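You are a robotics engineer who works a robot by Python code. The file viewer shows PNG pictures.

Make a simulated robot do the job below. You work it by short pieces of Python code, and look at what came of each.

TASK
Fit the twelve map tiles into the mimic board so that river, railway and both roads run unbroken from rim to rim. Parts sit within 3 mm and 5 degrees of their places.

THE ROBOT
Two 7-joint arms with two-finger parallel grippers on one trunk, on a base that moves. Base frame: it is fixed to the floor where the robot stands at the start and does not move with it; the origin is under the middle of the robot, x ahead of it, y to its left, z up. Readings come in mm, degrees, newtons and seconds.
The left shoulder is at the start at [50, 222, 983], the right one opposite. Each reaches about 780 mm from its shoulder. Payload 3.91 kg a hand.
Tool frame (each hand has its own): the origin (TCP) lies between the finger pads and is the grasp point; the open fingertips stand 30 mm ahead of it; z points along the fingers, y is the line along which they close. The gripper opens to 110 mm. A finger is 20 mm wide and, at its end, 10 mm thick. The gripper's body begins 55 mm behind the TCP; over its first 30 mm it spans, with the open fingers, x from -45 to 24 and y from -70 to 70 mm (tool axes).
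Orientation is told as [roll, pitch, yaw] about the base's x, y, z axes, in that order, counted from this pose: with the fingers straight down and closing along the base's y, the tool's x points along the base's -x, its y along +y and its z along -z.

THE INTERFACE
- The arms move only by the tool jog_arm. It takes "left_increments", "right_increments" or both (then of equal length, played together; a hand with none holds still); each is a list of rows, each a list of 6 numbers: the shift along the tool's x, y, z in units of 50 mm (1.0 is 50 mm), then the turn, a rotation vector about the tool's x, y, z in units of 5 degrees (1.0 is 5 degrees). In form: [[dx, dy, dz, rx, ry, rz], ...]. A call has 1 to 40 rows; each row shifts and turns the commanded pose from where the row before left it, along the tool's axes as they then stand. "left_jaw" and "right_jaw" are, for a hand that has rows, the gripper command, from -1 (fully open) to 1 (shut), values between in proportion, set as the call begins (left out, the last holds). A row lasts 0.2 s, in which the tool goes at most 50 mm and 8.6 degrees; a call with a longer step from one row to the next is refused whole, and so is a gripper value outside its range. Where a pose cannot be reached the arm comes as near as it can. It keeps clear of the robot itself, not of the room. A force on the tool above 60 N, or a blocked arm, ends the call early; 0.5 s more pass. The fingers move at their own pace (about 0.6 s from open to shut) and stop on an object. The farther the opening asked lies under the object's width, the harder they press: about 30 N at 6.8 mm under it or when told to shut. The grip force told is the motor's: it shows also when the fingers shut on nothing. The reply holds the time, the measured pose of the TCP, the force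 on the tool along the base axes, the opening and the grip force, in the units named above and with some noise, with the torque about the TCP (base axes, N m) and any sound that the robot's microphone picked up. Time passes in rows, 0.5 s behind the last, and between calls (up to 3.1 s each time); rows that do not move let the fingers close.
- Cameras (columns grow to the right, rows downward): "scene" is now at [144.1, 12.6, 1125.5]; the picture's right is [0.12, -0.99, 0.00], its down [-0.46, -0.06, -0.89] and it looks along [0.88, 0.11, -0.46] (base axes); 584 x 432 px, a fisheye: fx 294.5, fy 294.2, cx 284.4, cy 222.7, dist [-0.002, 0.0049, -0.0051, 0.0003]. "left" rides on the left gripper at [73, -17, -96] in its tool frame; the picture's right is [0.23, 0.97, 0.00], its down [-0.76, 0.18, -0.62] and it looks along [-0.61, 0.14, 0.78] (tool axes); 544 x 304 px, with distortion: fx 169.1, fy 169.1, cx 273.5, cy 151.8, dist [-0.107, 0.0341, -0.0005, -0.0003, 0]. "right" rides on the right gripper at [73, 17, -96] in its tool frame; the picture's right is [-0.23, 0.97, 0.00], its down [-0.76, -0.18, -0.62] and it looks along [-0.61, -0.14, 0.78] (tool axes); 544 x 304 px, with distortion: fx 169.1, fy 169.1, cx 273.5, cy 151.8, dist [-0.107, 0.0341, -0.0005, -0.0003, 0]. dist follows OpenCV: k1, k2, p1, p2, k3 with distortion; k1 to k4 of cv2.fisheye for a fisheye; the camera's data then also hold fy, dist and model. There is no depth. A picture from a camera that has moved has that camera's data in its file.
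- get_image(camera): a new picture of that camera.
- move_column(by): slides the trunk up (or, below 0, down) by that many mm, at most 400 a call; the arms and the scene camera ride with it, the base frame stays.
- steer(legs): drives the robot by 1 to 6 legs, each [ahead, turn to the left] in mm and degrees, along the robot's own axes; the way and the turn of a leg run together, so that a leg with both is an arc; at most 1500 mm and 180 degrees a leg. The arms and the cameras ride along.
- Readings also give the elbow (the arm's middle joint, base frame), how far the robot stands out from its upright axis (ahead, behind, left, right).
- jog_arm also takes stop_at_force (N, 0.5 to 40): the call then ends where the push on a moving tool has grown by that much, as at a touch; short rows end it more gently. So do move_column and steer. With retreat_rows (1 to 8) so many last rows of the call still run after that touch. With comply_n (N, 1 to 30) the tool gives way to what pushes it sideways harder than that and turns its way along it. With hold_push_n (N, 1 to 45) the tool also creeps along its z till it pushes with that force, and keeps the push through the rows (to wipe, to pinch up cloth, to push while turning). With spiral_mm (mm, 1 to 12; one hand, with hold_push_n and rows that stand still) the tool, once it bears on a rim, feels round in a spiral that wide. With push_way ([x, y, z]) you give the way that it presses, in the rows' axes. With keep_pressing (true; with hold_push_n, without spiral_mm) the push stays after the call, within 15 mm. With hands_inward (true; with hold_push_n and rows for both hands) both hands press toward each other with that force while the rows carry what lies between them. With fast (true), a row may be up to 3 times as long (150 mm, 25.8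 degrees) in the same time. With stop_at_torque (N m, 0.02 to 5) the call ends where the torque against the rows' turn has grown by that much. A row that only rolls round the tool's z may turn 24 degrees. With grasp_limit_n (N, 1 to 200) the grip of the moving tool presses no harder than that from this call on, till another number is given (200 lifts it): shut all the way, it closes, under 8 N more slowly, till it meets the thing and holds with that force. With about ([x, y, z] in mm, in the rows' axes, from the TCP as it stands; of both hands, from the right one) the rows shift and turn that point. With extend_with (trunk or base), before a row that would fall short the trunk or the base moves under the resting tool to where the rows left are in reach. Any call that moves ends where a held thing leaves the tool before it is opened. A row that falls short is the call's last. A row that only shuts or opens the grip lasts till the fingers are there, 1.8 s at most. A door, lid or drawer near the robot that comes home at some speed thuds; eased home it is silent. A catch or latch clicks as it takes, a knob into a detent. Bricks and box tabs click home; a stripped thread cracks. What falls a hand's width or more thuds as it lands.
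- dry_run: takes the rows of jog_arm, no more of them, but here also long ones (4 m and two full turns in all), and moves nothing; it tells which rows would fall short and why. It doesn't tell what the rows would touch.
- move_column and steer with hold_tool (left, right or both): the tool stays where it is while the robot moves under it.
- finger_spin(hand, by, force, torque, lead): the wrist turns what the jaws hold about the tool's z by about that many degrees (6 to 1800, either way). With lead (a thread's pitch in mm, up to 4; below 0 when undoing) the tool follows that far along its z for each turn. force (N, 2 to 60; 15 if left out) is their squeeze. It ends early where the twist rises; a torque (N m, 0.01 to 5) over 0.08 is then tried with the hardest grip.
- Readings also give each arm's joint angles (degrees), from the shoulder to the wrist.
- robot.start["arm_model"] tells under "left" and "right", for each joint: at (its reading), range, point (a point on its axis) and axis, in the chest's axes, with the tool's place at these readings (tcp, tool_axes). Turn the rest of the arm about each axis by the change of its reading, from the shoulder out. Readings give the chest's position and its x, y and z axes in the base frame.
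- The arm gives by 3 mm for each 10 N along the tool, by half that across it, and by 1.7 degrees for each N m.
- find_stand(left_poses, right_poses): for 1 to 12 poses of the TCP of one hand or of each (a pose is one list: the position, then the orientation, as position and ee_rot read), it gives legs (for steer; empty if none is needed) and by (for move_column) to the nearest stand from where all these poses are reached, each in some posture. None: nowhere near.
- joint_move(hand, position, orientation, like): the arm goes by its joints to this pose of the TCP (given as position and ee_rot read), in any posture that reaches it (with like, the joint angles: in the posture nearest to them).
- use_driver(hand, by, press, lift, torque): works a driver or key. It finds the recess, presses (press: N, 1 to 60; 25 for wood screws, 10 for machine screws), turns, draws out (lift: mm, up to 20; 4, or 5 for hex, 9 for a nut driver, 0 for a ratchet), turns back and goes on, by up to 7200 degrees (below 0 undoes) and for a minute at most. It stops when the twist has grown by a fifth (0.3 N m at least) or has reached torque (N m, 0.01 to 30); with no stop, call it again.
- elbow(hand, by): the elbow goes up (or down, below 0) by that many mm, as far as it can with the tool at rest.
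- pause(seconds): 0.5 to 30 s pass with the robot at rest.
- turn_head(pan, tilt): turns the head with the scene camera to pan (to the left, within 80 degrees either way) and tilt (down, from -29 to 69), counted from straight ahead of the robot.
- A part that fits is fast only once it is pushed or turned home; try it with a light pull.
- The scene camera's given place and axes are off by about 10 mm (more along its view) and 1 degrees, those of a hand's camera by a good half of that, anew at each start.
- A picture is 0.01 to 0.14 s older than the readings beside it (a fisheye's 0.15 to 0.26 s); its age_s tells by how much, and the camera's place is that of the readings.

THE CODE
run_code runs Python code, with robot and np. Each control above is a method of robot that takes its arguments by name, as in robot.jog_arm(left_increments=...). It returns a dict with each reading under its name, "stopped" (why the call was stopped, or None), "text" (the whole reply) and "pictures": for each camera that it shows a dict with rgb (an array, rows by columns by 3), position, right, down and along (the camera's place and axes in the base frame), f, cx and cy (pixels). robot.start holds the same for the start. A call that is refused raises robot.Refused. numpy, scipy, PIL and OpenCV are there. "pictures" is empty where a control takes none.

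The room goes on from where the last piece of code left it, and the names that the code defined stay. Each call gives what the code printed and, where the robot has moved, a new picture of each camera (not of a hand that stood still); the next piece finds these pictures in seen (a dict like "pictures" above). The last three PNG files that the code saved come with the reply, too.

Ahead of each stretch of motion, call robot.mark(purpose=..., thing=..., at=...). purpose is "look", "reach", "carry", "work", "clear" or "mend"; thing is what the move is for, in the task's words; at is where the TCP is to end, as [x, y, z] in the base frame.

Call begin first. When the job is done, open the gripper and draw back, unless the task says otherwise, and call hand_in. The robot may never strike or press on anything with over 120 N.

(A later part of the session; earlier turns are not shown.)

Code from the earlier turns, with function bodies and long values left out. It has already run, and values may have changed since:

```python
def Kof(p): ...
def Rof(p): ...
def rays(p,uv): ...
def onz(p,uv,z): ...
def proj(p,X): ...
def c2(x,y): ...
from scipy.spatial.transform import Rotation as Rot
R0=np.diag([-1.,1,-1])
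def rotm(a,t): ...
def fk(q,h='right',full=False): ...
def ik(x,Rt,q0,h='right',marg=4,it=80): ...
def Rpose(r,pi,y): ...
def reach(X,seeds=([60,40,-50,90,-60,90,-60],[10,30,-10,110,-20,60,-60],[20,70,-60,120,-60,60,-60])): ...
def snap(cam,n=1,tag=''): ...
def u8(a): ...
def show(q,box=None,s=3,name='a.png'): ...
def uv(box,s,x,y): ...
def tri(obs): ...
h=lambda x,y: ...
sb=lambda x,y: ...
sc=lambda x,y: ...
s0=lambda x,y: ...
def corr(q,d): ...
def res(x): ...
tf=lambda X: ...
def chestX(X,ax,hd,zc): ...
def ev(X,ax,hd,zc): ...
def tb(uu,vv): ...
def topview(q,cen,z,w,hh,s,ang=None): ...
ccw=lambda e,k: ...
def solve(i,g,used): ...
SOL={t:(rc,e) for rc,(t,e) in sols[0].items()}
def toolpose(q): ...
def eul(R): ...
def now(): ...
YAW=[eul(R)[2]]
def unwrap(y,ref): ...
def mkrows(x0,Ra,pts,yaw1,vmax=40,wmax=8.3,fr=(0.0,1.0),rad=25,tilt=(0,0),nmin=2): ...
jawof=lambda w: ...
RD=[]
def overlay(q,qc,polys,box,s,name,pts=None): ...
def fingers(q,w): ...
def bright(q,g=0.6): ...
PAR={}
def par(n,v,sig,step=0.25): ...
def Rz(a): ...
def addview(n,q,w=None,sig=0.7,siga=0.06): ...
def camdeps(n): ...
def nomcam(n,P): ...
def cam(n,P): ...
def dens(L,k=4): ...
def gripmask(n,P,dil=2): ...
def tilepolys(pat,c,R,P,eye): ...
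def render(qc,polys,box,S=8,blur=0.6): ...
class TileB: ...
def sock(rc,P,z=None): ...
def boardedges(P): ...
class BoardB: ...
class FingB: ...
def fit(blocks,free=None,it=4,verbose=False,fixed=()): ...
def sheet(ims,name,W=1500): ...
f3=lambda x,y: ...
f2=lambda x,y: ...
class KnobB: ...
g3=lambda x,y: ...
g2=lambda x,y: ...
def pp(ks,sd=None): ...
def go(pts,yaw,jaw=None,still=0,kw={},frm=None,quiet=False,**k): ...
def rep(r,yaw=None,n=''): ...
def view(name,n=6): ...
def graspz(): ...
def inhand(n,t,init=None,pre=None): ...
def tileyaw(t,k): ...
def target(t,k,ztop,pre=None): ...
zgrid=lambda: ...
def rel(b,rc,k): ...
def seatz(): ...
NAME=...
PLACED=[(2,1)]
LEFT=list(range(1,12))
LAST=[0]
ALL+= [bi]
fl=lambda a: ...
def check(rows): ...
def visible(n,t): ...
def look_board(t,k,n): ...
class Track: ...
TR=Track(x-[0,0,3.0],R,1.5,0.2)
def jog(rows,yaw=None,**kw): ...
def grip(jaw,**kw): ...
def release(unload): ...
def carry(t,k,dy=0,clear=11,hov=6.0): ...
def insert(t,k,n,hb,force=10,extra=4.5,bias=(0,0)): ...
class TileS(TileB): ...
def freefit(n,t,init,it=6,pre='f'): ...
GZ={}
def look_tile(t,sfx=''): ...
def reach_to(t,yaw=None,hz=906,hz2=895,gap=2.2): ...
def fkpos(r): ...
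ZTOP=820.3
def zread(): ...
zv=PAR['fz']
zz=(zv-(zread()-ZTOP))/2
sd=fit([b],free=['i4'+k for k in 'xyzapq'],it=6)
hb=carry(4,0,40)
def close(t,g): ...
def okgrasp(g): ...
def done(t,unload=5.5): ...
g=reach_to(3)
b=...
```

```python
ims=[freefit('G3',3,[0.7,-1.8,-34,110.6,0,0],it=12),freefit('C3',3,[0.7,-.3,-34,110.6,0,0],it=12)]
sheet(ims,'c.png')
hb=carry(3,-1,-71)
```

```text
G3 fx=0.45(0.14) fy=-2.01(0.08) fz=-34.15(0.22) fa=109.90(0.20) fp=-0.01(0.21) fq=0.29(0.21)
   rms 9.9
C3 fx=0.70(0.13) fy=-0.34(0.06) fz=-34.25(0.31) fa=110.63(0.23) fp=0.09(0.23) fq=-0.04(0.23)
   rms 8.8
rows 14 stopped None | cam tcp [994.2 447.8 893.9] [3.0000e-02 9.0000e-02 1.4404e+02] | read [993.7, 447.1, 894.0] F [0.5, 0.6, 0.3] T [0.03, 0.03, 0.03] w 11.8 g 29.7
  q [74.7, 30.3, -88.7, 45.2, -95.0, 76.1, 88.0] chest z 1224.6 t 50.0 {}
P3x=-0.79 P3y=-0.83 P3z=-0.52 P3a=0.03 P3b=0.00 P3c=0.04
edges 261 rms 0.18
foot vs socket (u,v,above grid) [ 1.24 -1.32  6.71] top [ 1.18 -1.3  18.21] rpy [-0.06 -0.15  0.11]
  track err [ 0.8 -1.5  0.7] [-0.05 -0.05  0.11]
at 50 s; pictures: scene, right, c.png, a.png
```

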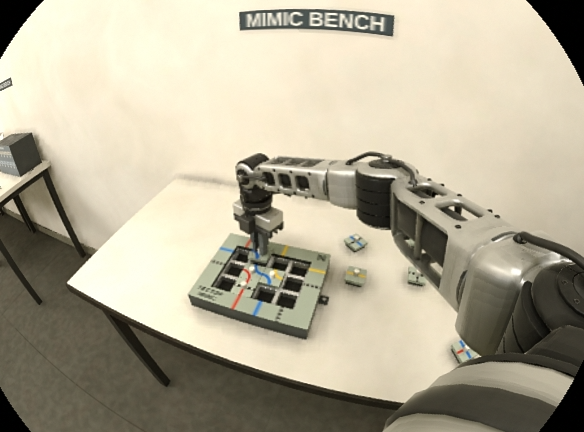

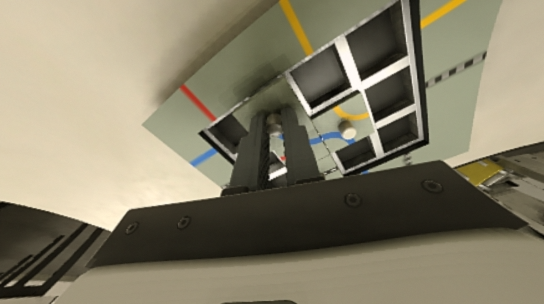

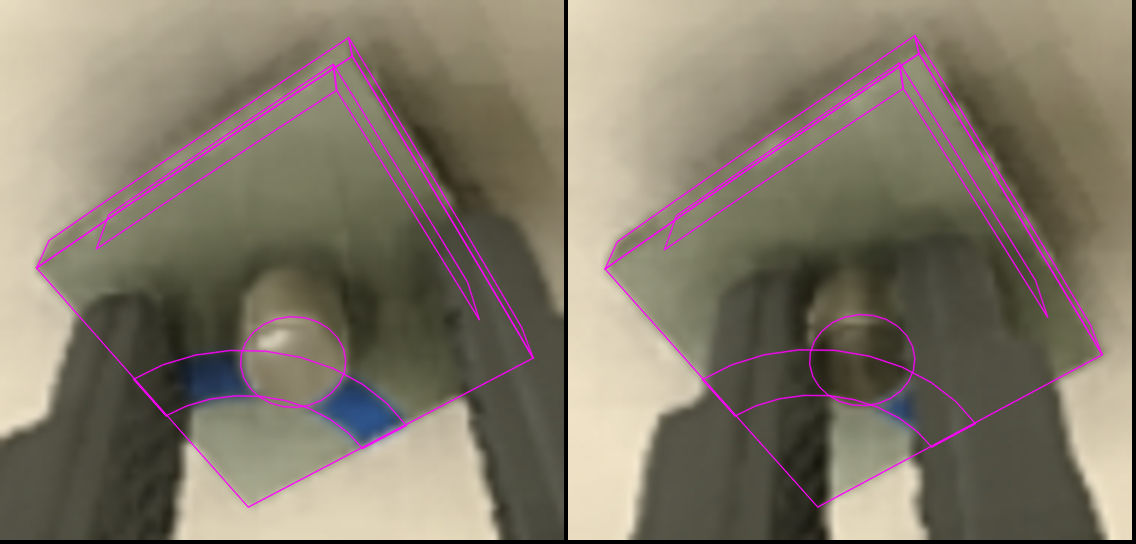

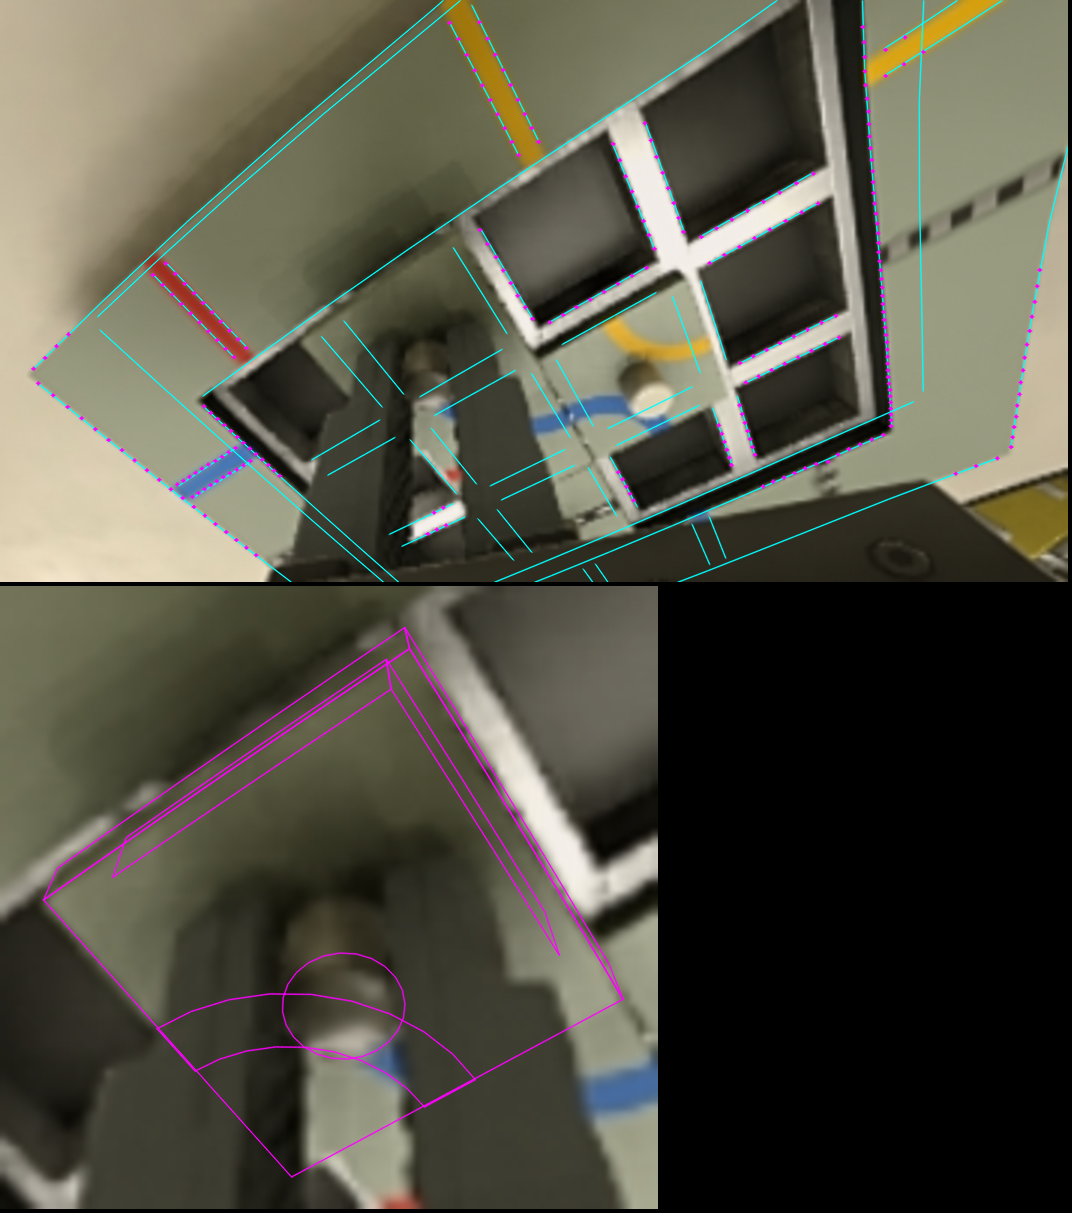

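```python
hi=insert(3,-1,'P3',hb)
```

```text
shift [-0.84  1.6 ] dyaw -0.11 down 23.9
rows 8 stopped stopped in row 8 (right hand): the force on the tool changed by as much as was asked; the commanded pose now lies on the row's line, as far along as the tool got | cam tcp [991.2 449.6 874.2] [-5.0000e-02  1.2000e-01  1.4414e+02] | read [990.5, 450.3, 874.6] F [-0.2, 0.0, 2.4] T [0.0, 0.01, 0.02] w 11.8 g 30.2
  q [72.7, 28.5, -88.7, 42.1, -95.2, 74.0, 86.9] chest z 1224.5 t 52.4 {'stopped in row 8 (right hand)': "the force on the tool changed by as much as was asked; the commanded pose now lies on the row's line, as far along as the tool got"}
I3x=0.54 I3y=-0.78 I3z=-0.43 I3a=0.04 I3b=-0.02 I3c=-0.01
edges 211 rms 0.26
foot vs socket (u,v,above grid) [ -0.69   0.16 -12.93] top [-0.77  0.16 -1.43] rpy [ 0.02 -0.22  0.16]
at 52 s; pictures: scene, right, a.png
```

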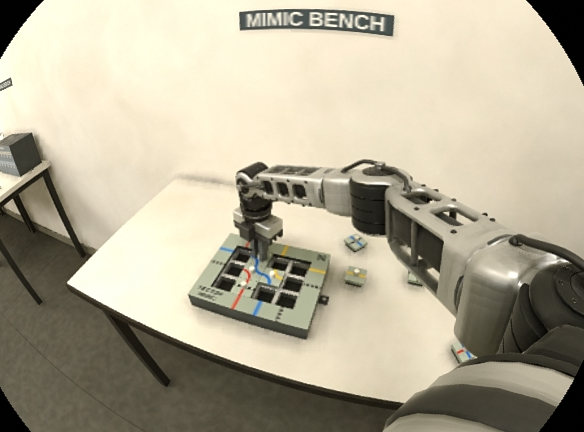

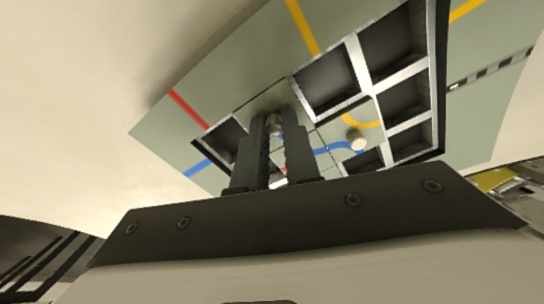

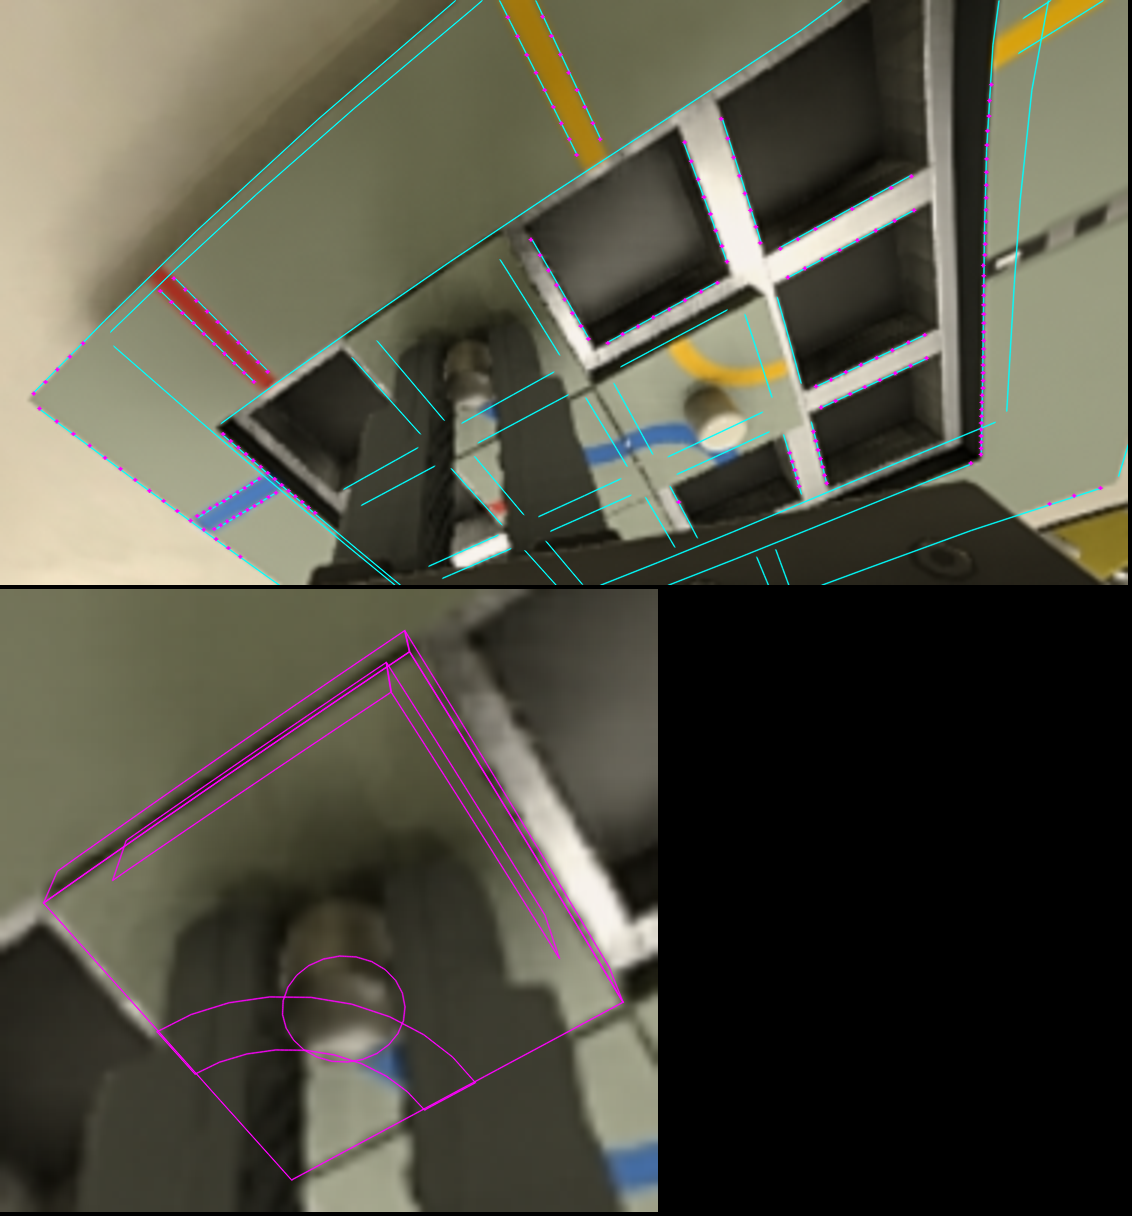

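```python
def look_tile(t,sfx=''):
    n='G%d'%t+sfx; q=view(n); x,R=toolpose(nomcam(n,PAR)); yw=eul(R)[2]; pre='g%d'%t
    c=np.array([PAR['t%dx'%t],PAR['t%dy'%t],ZTOP]); o=(R@R0).T@(c-x)
    tilt=Rot.from_matrix((R@R0).T@Rz(yw)).as_rotvec(degrees=True)
    init=[*o,unwrap(PAR['t%da'%t]-yw,0),tilt[0],tilt[1]]
    for k,v_,sg,stp in zip('xyzapq',init,(4,4,2,5,.15,.15),(.25,.25,.25,.6,.6,.6)): par(pre+k,v_,sg,stp)
    b=TileS(n,t,'hand',pre)
    best=[]
    for dx in (-2.4,-1.2,0,1.2,2.4):
        for dy in (-2.4,-1.2,0,1.2,2.4):
            b.prep({**PAR,pre+'x':init[0]+dx,pre+'y':init[1]+dy}); best.append((b.rms,dx,dy))
    _,dx,dy=min(best); PAR[pre+'x']+=dx; PAR[pre+'y']+=dy
    sd=fit([b],free=[pre+k for k in 'xyzapq'],it=16)
    g=np.array([PAR[pre+k] for k in 'xyzapq']); print('tile in hand frame',fl(g),'vs expected',(g[:4]-init[:4]).round(2),'rms',round(b.rms,1))
    GZ[t]=b.draw(PAR,7); sheet([GZ[t]],'b.png')
    xv=c-(R@R0)@g[:3]
    return g,(x+xv+np.array(RD[-1]['right_position']))/3,R
done(3,2.0)
g=reach_to(5)
if okgrasp(g): b=close(5,g)
```

```text
rows 1 stopped None | cam tcp [990.8 449.9 875. ] [-7.0000e-02  9.0000e-02  1.4412e+02] | read [990.8, 450.1, 875.3] F [-0.3, -0.2, 0.1] T [-0.01, -0.01, 0.0] w 36.1 g 0.1
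  q [72.8, 28.9, -88.8, 43.0, -95.3, 74.1, 87.4] chest z 1224.6 t 53.1 {}
  track err [-0.   0.  -0.5] [-0.   -0.11  0.15]
rows 19 stopped None | cam tcp [904.7 -54.6 856.4] [-9.0000e-02  7.0000e-02  1.4412e+02] | read [904.4, -54.7, 854.7] F [-0.5, 0.4, -0.3] T [0.05, 0.03, -0.01] w 36.1 g 0.2
  q [58.3, 97.6, -103.5, 74.4, -70.1, 48.5, 41.4] chest z 1223.5 t 57.4 {}
tile in hand frame [1.0, -0.9, -34.7, 172.6, 0.1, -0.0] vs expected [ 3.04 -0.68  1.41  0.4 ] rms 11.1
  track err [-1.3  0.2  1.1] [ 0.04 -0.11 -0.  ]
depth by readings -35.12 by picture -34.74
rows 1 stopped None | cam tcp [904.7 -54.7 856.2] [-8.0000e-02  7.0000e-02  1.4411e+02] | read [904.4, -54.8, 854.5] F [-0.4, -0.1, 0.2] T [0.01, 0.02, -0.03] w 12.1 g 29.6
  q [58.3, 97.6, -103.5, 74.4, -70.0, 48.5, 41.4] chest z 1223.5 t 57.9 {'left_mean force': [0.15, -0.26, 0.29], 'right_mean force': [0.37, -0.16, -0.22]}
i5x=1.27(0.08) i5y=-0.24(0.09) i5z=-34.78(0.08) i5a=173.00(0.24) i5p=0.06(0.12) i5q=0.01(0.12)
turned by 0.4 rms 14.5
at 58 s; pictures: scene, right, b.png
```

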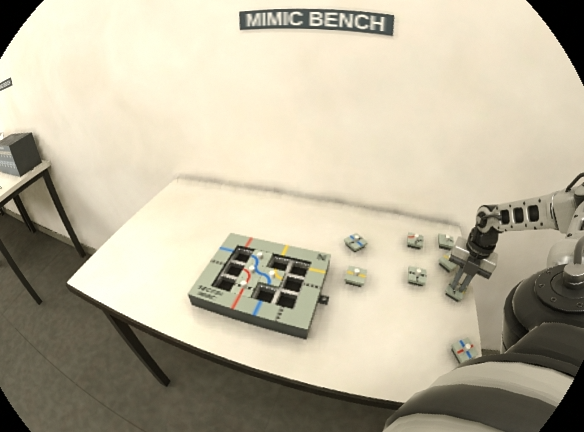

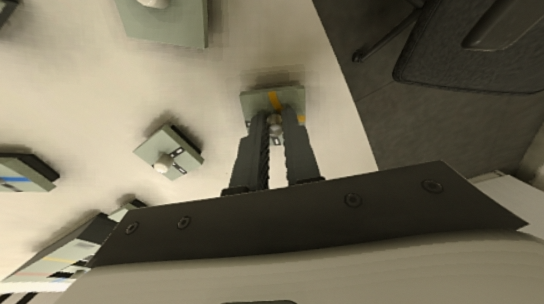

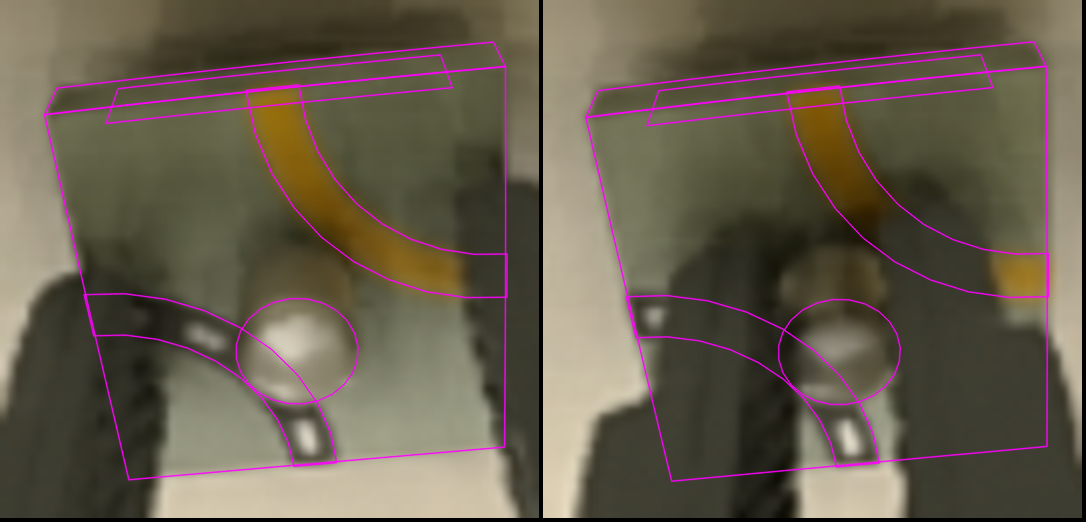

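```python
def sound(t,hb):
    bb=ALL[-1]; c,Rt=hb.pose(PAR); d=c-sock(SOL[t][0],PAR)
    return len(bb.idx)>90 and bb.rms<0.4 and np.hypot(*d[:2])<4.5
def place(t,k,dy):
    hb=carry(t,k,dy)
    import shutil; shutil.copy('a.png','c.png')
    if sound(t,hb): return insert(t,k,'P%d'%t,hb)
    print('NOT inserted'); return hb
hi=place(5,1,118)
```

```text
rows 23 stopped None | cam tcp [918.4 367.1 891. ] [ 3.000e-02  6.000e-02 -9.848e+01] | read [917.4, 369.1, 891.0] F [0.4, 0.1, -0.2] T [0.02, 0.03, -0.03] w 12.1 g 30.4
  q [69.0, 54.0, -86.8, 84.9, -101.3, 75.2, -12.6] chest z 1226.5 t 62.8 {}
P5x=0.56 P5y=0.83 P5z=-0.10 P5a=-0.01 P5b=0.00 P5c=-0.02
edges 238 rms 0.22
foot vs socket (u,v,above grid) [0.89 0.89 3.81] top [ 0.86  0.86 15.31] rpy [ 0.07 -0.08 -0.1 ]
  track err [ 1.   0.6 -2.2] [ 0.05 -0.03 -0.1 ]
shift [-1.09 -0.62] dyaw 0.1 down 21.0
rows 8 stopped None | cam tcp [917.9 366.8 874.3] [ 9.000e-02  1.000e-02 -9.847e+01] | read [917.2, 367.2, 875.5] F [-0.2, -0.2, 3.8] T [-0.03, 0.04, 0.05] w 12.1 g 29.7
  q [67.2, 53.2, -87.2, 83.5, -102.0, 73.2, -13.0] chest z 1226.8 t 64.8 {}
I5x=-0.49 I5y=0.06 I5z=0.10 I5a=-0.01 I5b=0.04 I5c=0.00
edges 233 rms 0.24
foot vs socket (u,v,above grid) [ -0.32  -0.63 -12.72] top [-0.36 -0.64 -1.22] rpy [ 0.02 -0.11 -0.06]
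code18:8: RuntimeWarning: invalid value encountered in cast
  cv2.polylines(a,[np.int32(np.round(w*16))],False,col,1,cv2.LINE_AA,4)
at 65 s; pictures: scene, right, c.png, a.png
```

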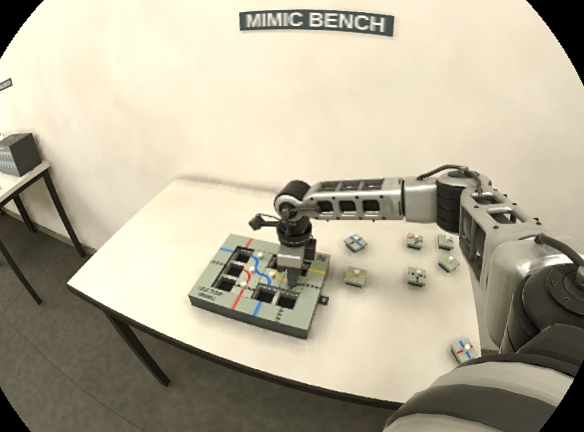

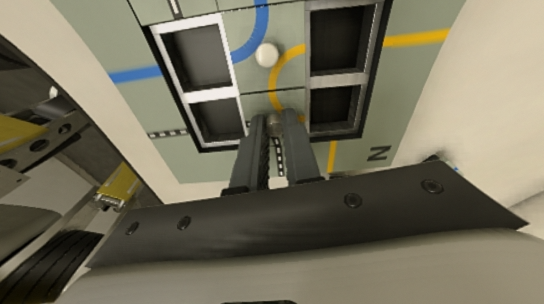

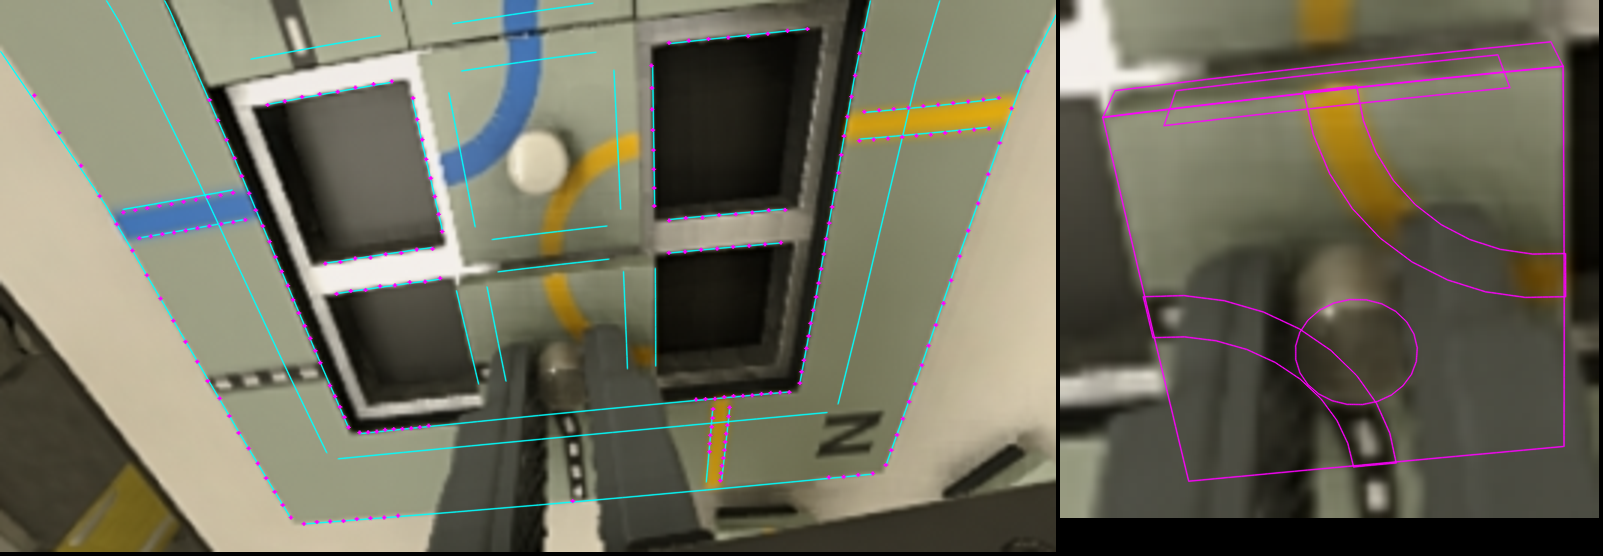

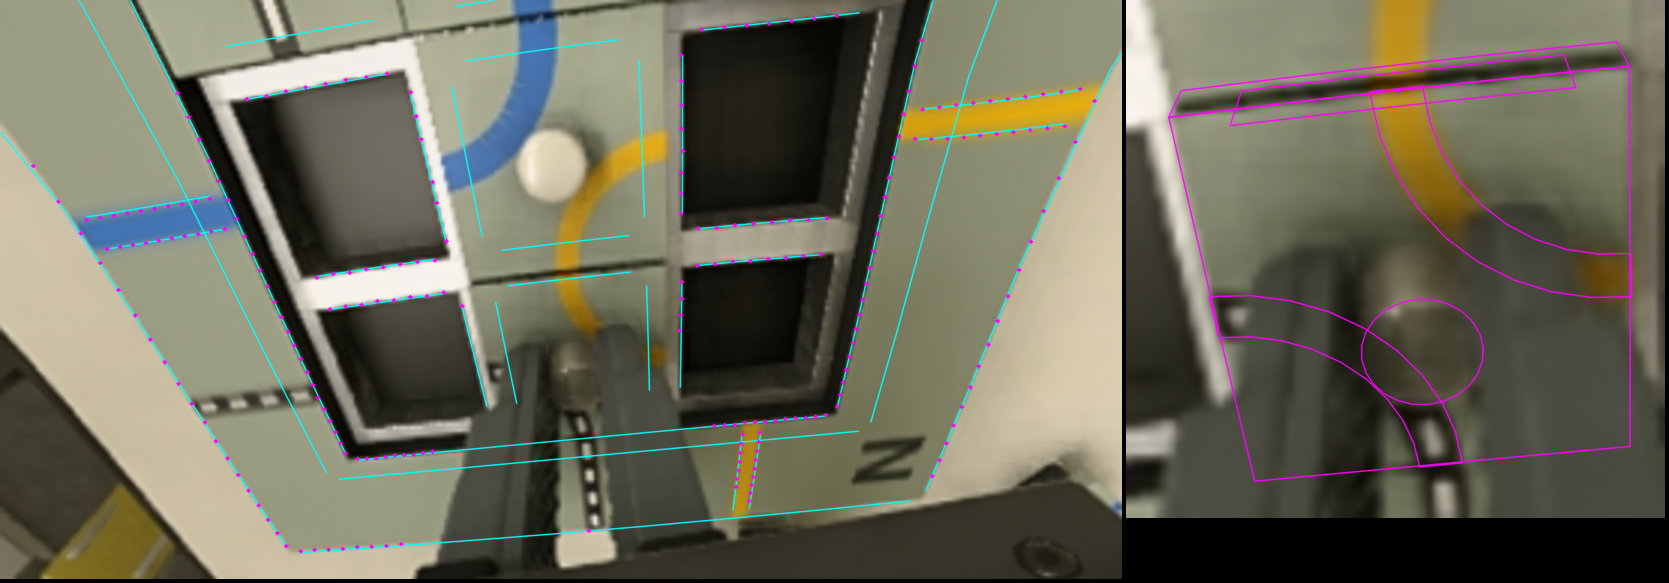

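```python
import warnings; warnings.filterwarnings('ignore')
done(5,4.5)
g=reach_to(6)
if okgrasp(g): b=close(6,g)
```

```text
rows 1 stopped None | cam tcp [917.5 366.2 877.8] [-9.000e-02  2.000e-02 -9.851e+01] | read [917.4, 368.0, 876.8] F [-0.5, 0.4, 0.2] T [0.0, 0.02, -0.02] w 36.3 g 0.0
  q [67.4, 53.5, -87.1, 84.0, -102.0, 73.5, -12.8] chest z 1224.9 t 65.5 {}
  track err [0.3 0.1 1.5] [ 0.04  0.09 -0.19]
rows 13 stopped None | cam tcp [958.6  43.4 854.4] [-5.00e-02  8.00e-02 -9.85e+01] | read [958.4, 44.3, 853.9] F [-0.2, 0.5, 0.9] T [0.0, -0.03, 0.01] w 36.3 g 0.2
  q [54.8, 85.3, -89.6, 71.8, -80.7, 56.2, -61.0] chest z 1226.9 t 68.5 {}
tile in hand frame [0.5, 0.6, -34.5, 80.2, 0.1, -0.1] vs expected [ 1.25 -0.66 -0.43  0.08] rms 14.6
  track err [-1.1  0.1  0.1] [0.08 0.04 0.01]
depth by readings -33.93 by picture -34.55
rows 1 stopped None | cam tcp [958.5  43.  854.4] [-4.000e-02  5.000e-02 -9.851e+01] | read [958.3, 44.0, 853.9] F [0.0, -0.9, -0.4] T [0.0, 0.0, -0.01] w 12.1 g 29.8
  q [54.8, 85.3, -89.7, 71.8, -80.8, 56.2, -61.0] chest z 1226.9 t 69.1 {'left_mean force': [0.05, 0.2, -0.31], 'right_mean force': [0.31, -0.13, 0.06]}
i6x=0.24(0.09) i6y=-0.24(0.08) i6z=-34.20(0.08) i6a=80.56(0.24) i6p=0.03(0.12) i6q=-0.14(0.12)
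turned by 0.32 rms 15.3
at 69 s; pictures: scene, right, b.png
```

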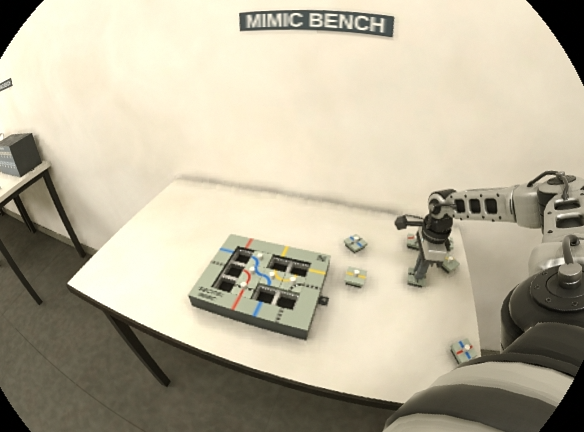

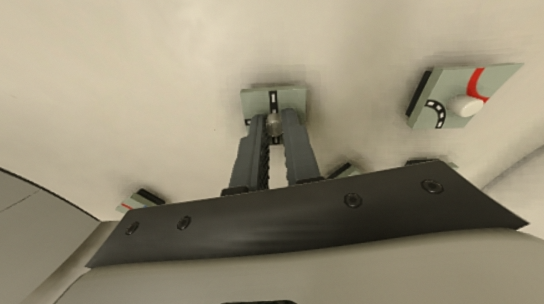

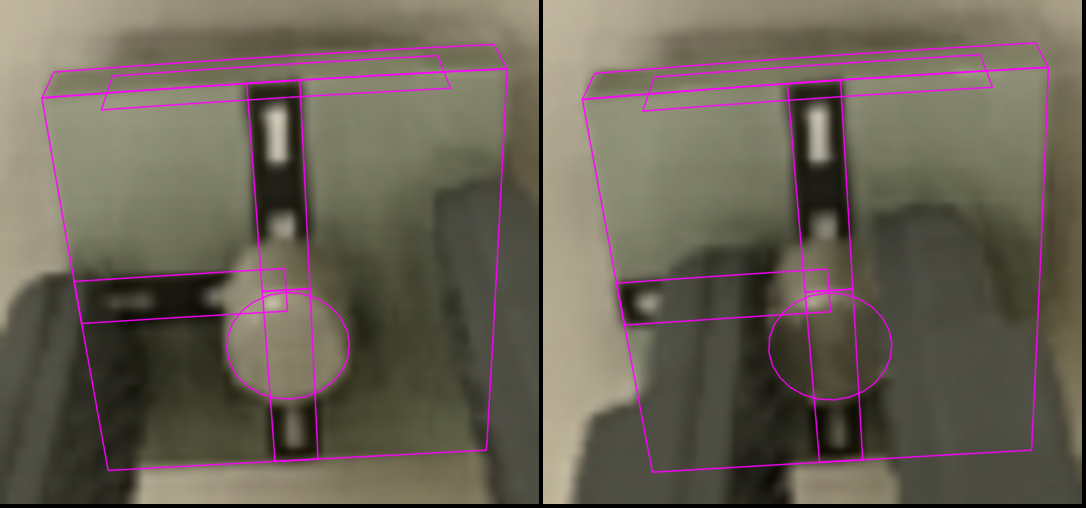

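```python
hi=place(6,-1,-87)
```

```text
rows 17 stopped None | cam tcp [870.2 378.6 892.3] [1.0000e-02 1.9000e-01 1.7399e+02] | read [869.7, 380.3, 893.4] F [0.2, 0.3, -0.5] T [-0.01, 0.0, 0.0] w 12.1 g 30.0
  q [66.9, 55.3, -85.7, 96.1, -105.0, 76.8, 85.0] chest z 1223.6 t 73.0 {}
P6x=0.40 P6y=-0.58 P6z=0.37 P6a=0.01 P6b=-0.00 P6c=-0.01
edges 146 rms 0.17
foot vs socket (u,v,above grid) [ 1.52 -0.76  6.09] top [ 1.5  -0.75 17.59] rpy [-0.03 -0.06 -0.05]
  track err [ 1.1 -1.1  0.1] [-0.03 -0.19 -0.05]
shift [-1.26  1.14] dyaw 0.05 down 23.3
rows 8 stopped stopped in row 8 (right hand): the force on the tool changed by as much as was asked; the commanded pose now lies on the row's line, as far along as the tool got | cam tcp [869.7 380.5 874.3] [-2.0000e-02  6.0000e-02  1.7391e+02] | read [869.0, 379.5, 875.2] F [0.1, -0.3, 0.3] T [-0.03, -0.01, -0.01] w 12.1 g 30.4
  q [66.1, 54.1, -88.0, 94.4, -105.8, 73.9, 85.2] chest z 1225.0 t 75.3 {'stopped in row 8 (right hand)': "the force on the tool changed by as much as was asked; the commanded pose now lies on the row's line, as far along as the tool got"}
I6x=-0.47 I6y=-0.97 I6z=-0.18 I6a=0.00 I6b=0.00 I6c=0.04
edges 133 rms 0.23
foot vs socket (u,v,above grid) [ -0.3    0.25 -12.38] top [-0.28  0.25 -0.87] rpy [-0.02  0.07 -0.08]
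at 75 s; pictures: scene, right, c.png, a.png
```

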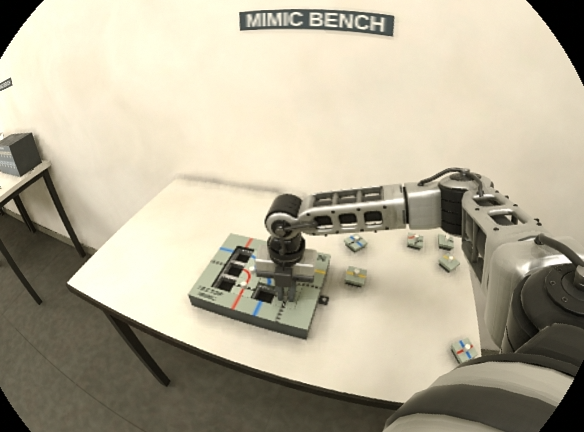

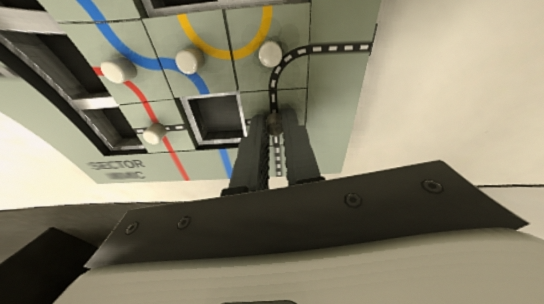

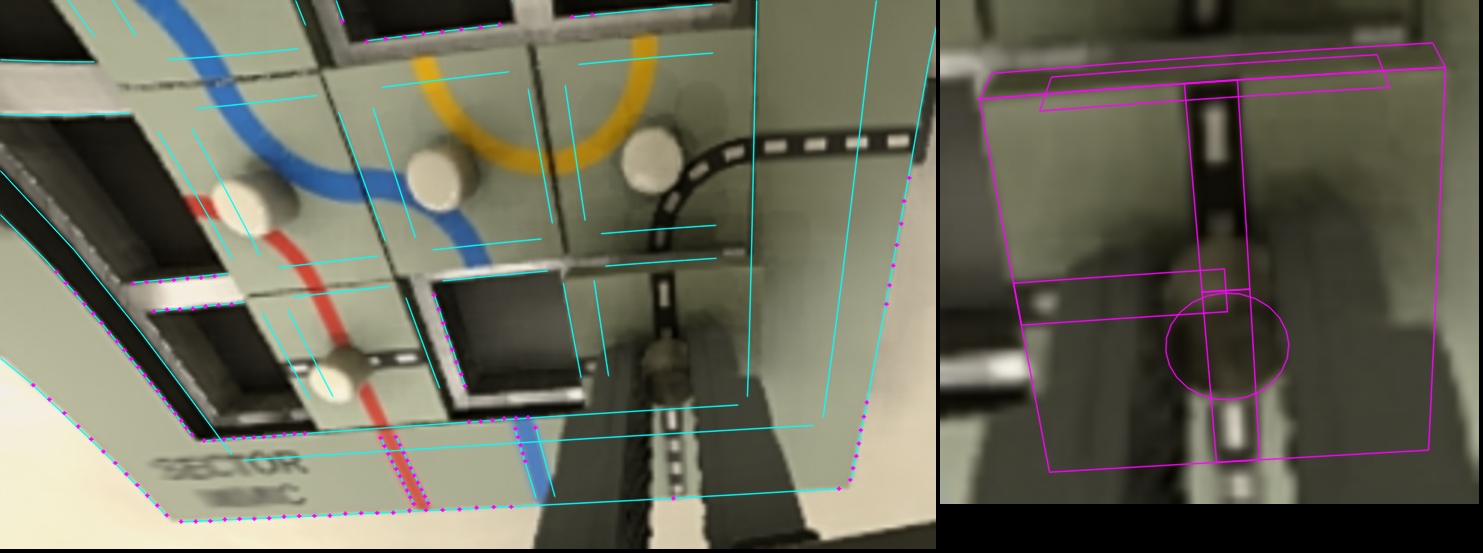

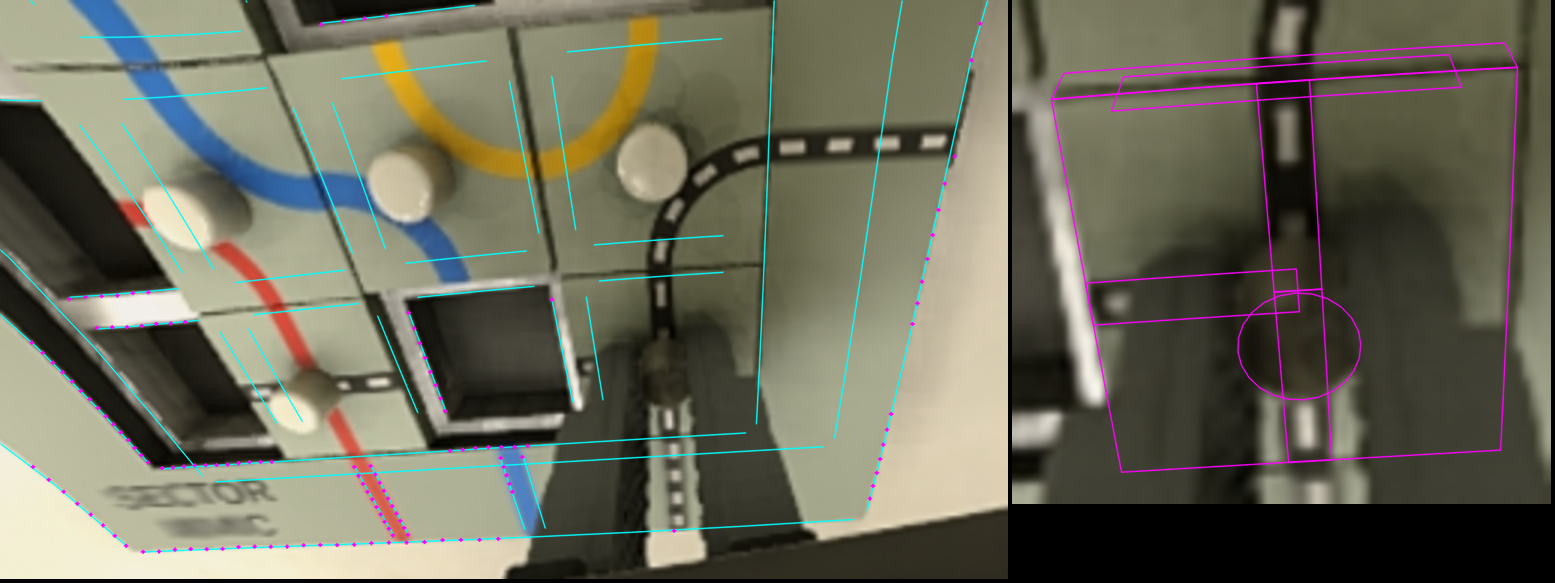

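```python
def unl(): 
    f=RD[-1]['right_ft_force'][2]
    return (1.0+0.4*max(f,0)) if RD[-1]['stopped'] else 4.5
done(6,unl())
g=reach_to(7)
if okgrasp(g): b=close(7,g)
```

```text
rows 1 stopped None | cam tcp [867.  379.6 875.7] [3.0000e-02 8.0000e-02 1.7401e+02] | read [866.1, 380.8, 873.9] F [-0.7, -0.5, -1.2] T [-0.02, -0.01, 0.02] w 36.0 g 0.0
  q [66.2, 54.2, -87.9, 94.8, -105.8, 74.1, 85.4] chest z 1225.1 t 76.0 {}
  track err [-2.8  0.2 -1. ] [-0.04 -0.06 -0.01]
rows 9 stopped None | cam tcp [963.  209.1 853.1] [-3.0000e-02 -4.0000e-02  1.7398e+02] | read [963.0, 210.1, 853.5] F [-0.7, 0.4, -0.2] T [-0.02, 0.07, 0.03] w 36.0 g 0.1
  q [59.6, 70.0, -84.7, 78.3, -95.7, 65.0, 51.9] chest z 1225.1 t 78.1 {}
tile in hand frame [2.5, -0.8, -32.6, 167.2, 0.0, 0.1] vs expected [ 2.19 -0.1   0.14  0.33] rms 6.9
  track err [ 1.  -0.5 -1.1] [ 0.03  0.03 -0.03]
depth by readings -32.84 by picture -32.61
rows 1 stopped None | cam tcp [962.9 209.3 853.4] [-8.0000e-02 -1.0000e-02  1.7398e+02] | read [962.9, 210.3, 853.8] F [0.4, 0.1, 1.1] T [0.01, 0.0, 0.03] w 12.2 g 29.5
  q [59.6, 70.1, -84.7, 78.4, -95.7, 65.0, 51.9] chest z 1225.2 t 78.9 {'left_mean force': [-0.08, 0.08, 0.08], 'right_mean force': [-0.14, -0.24, 0.26]}
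i7x=2.63(0.08) i7y=-0.10(0.08) i7z=-32.59(0.08) i7a=166.90(0.24) i7p=0.03(0.12) i7q=0.16(0.12)
turned by -0.28 rms 4.8
at 79 s; pictures: scene, right, b.png
```

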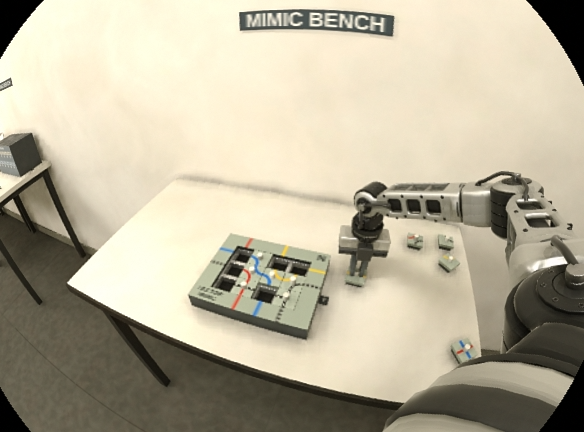

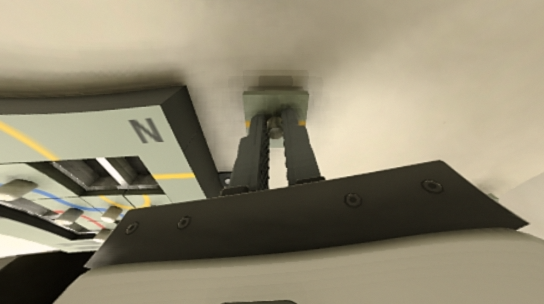

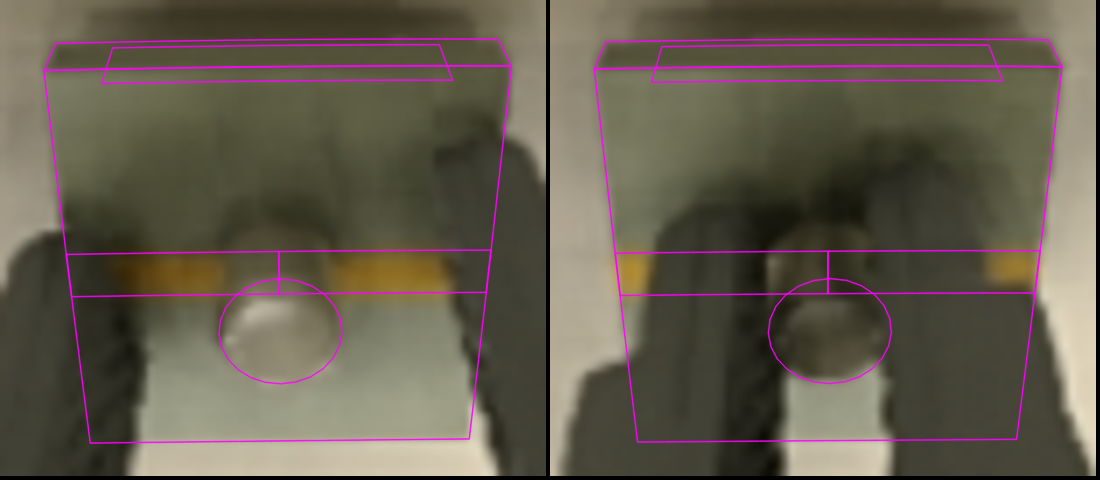

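```python
LIFT=[34]
def carry(t,k,dy=0,clear=11,hov=6.0):
    pre='i%d'%t
    tg,yw=target(t,k,zgrid()+PAR['th']+hov)
    yw=unwrap(yw,YAW[0]+dy)
    zc=PAR['bz']+PAR['hk']+clear+PAR['th']-PAR[pre+'z']
    x,R=TR.x,TR.R; d=tg-x; d[2]=0; L=np.linalg.norm(d); d/=L
    pts=[x+[0,0,LIFT[0]],[*(x+d*min(75,L*.45))[:2],zc],[tg[0],tg[1],zc],tg]
    rows,Xs=mkrows(x,R,pts,yw,fr=(0.12,0.85),vmax=42); check(rows)
    robot.mark(purpose='carry',thing=NAME[t],at=fl(target(t,k,seatz())[0]))
    jog(rows,yw); hb=look_board(t,k,'P%d'%t); TR.meas(*toolpose(nomcam('P%d'%t,PAR))); return hb
LIFT[0]=52
hi=place(7,1,94)
```

```text
rows 19 stopped None | cam tcp [978.7 402.4 891. ] [ 9.000e-02 -6.000e-02 -9.243e+01] | read [979.6, 405.0, 892.0] F [0.9, 0.4, -0.1] T [-0.03, -0.01, 0.04] w 12.2 g 29.9
  q [70.7, 40.9, -84.3, 60.0, -99.3, 76.6, -31.1] chest z 1227.0 t 83.1 {}
P7x=1.30 P7y=2.68 P7z=-0.17 P7a=0.04 P7b=-0.05 P7c=-0.04
edges 130 rms 0.2
foot vs socket (u,v,above grid) [0.58 1.74 5.79] top [ 0.53  1.67 17.29] rpy [ 0.18 -0.13 -0.16]
  track err [ 0.9  1.5 -0.2] [-0.02 -0.13 -0.16]
shift [-1.02 -1.52] dyaw 0.16 down 23.0
rows 8 stopped None | cam tcp [979.1 401.8 873.3] [  0.12   0.16 -91.97] | read [979.9, 402.9, 872.7] F [0.5, 1.6, 7.1] T [-0.02, 0.12, -0.02] w 12.2 g 30.1
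  q [68.8, 40.1, -84.4, 58.0, -99.5, 74.4, -32.7] chest z 1228.4 t 85.0 {}
I7x=-0.02 I7y=1.23 I7z=-0.42 I7a=0.02 I7b=-0.01 I7c=-0.03
edges 83 rms 0.15
foot vs socket (u,v,above grid) [  0.21  -0.33 -12.11] top [ 0.18 -0.46 -0.61] rpy [ 0.37 -0.08  0.31]
at 85 s; pictures: scene, right, c.png, a.png
```

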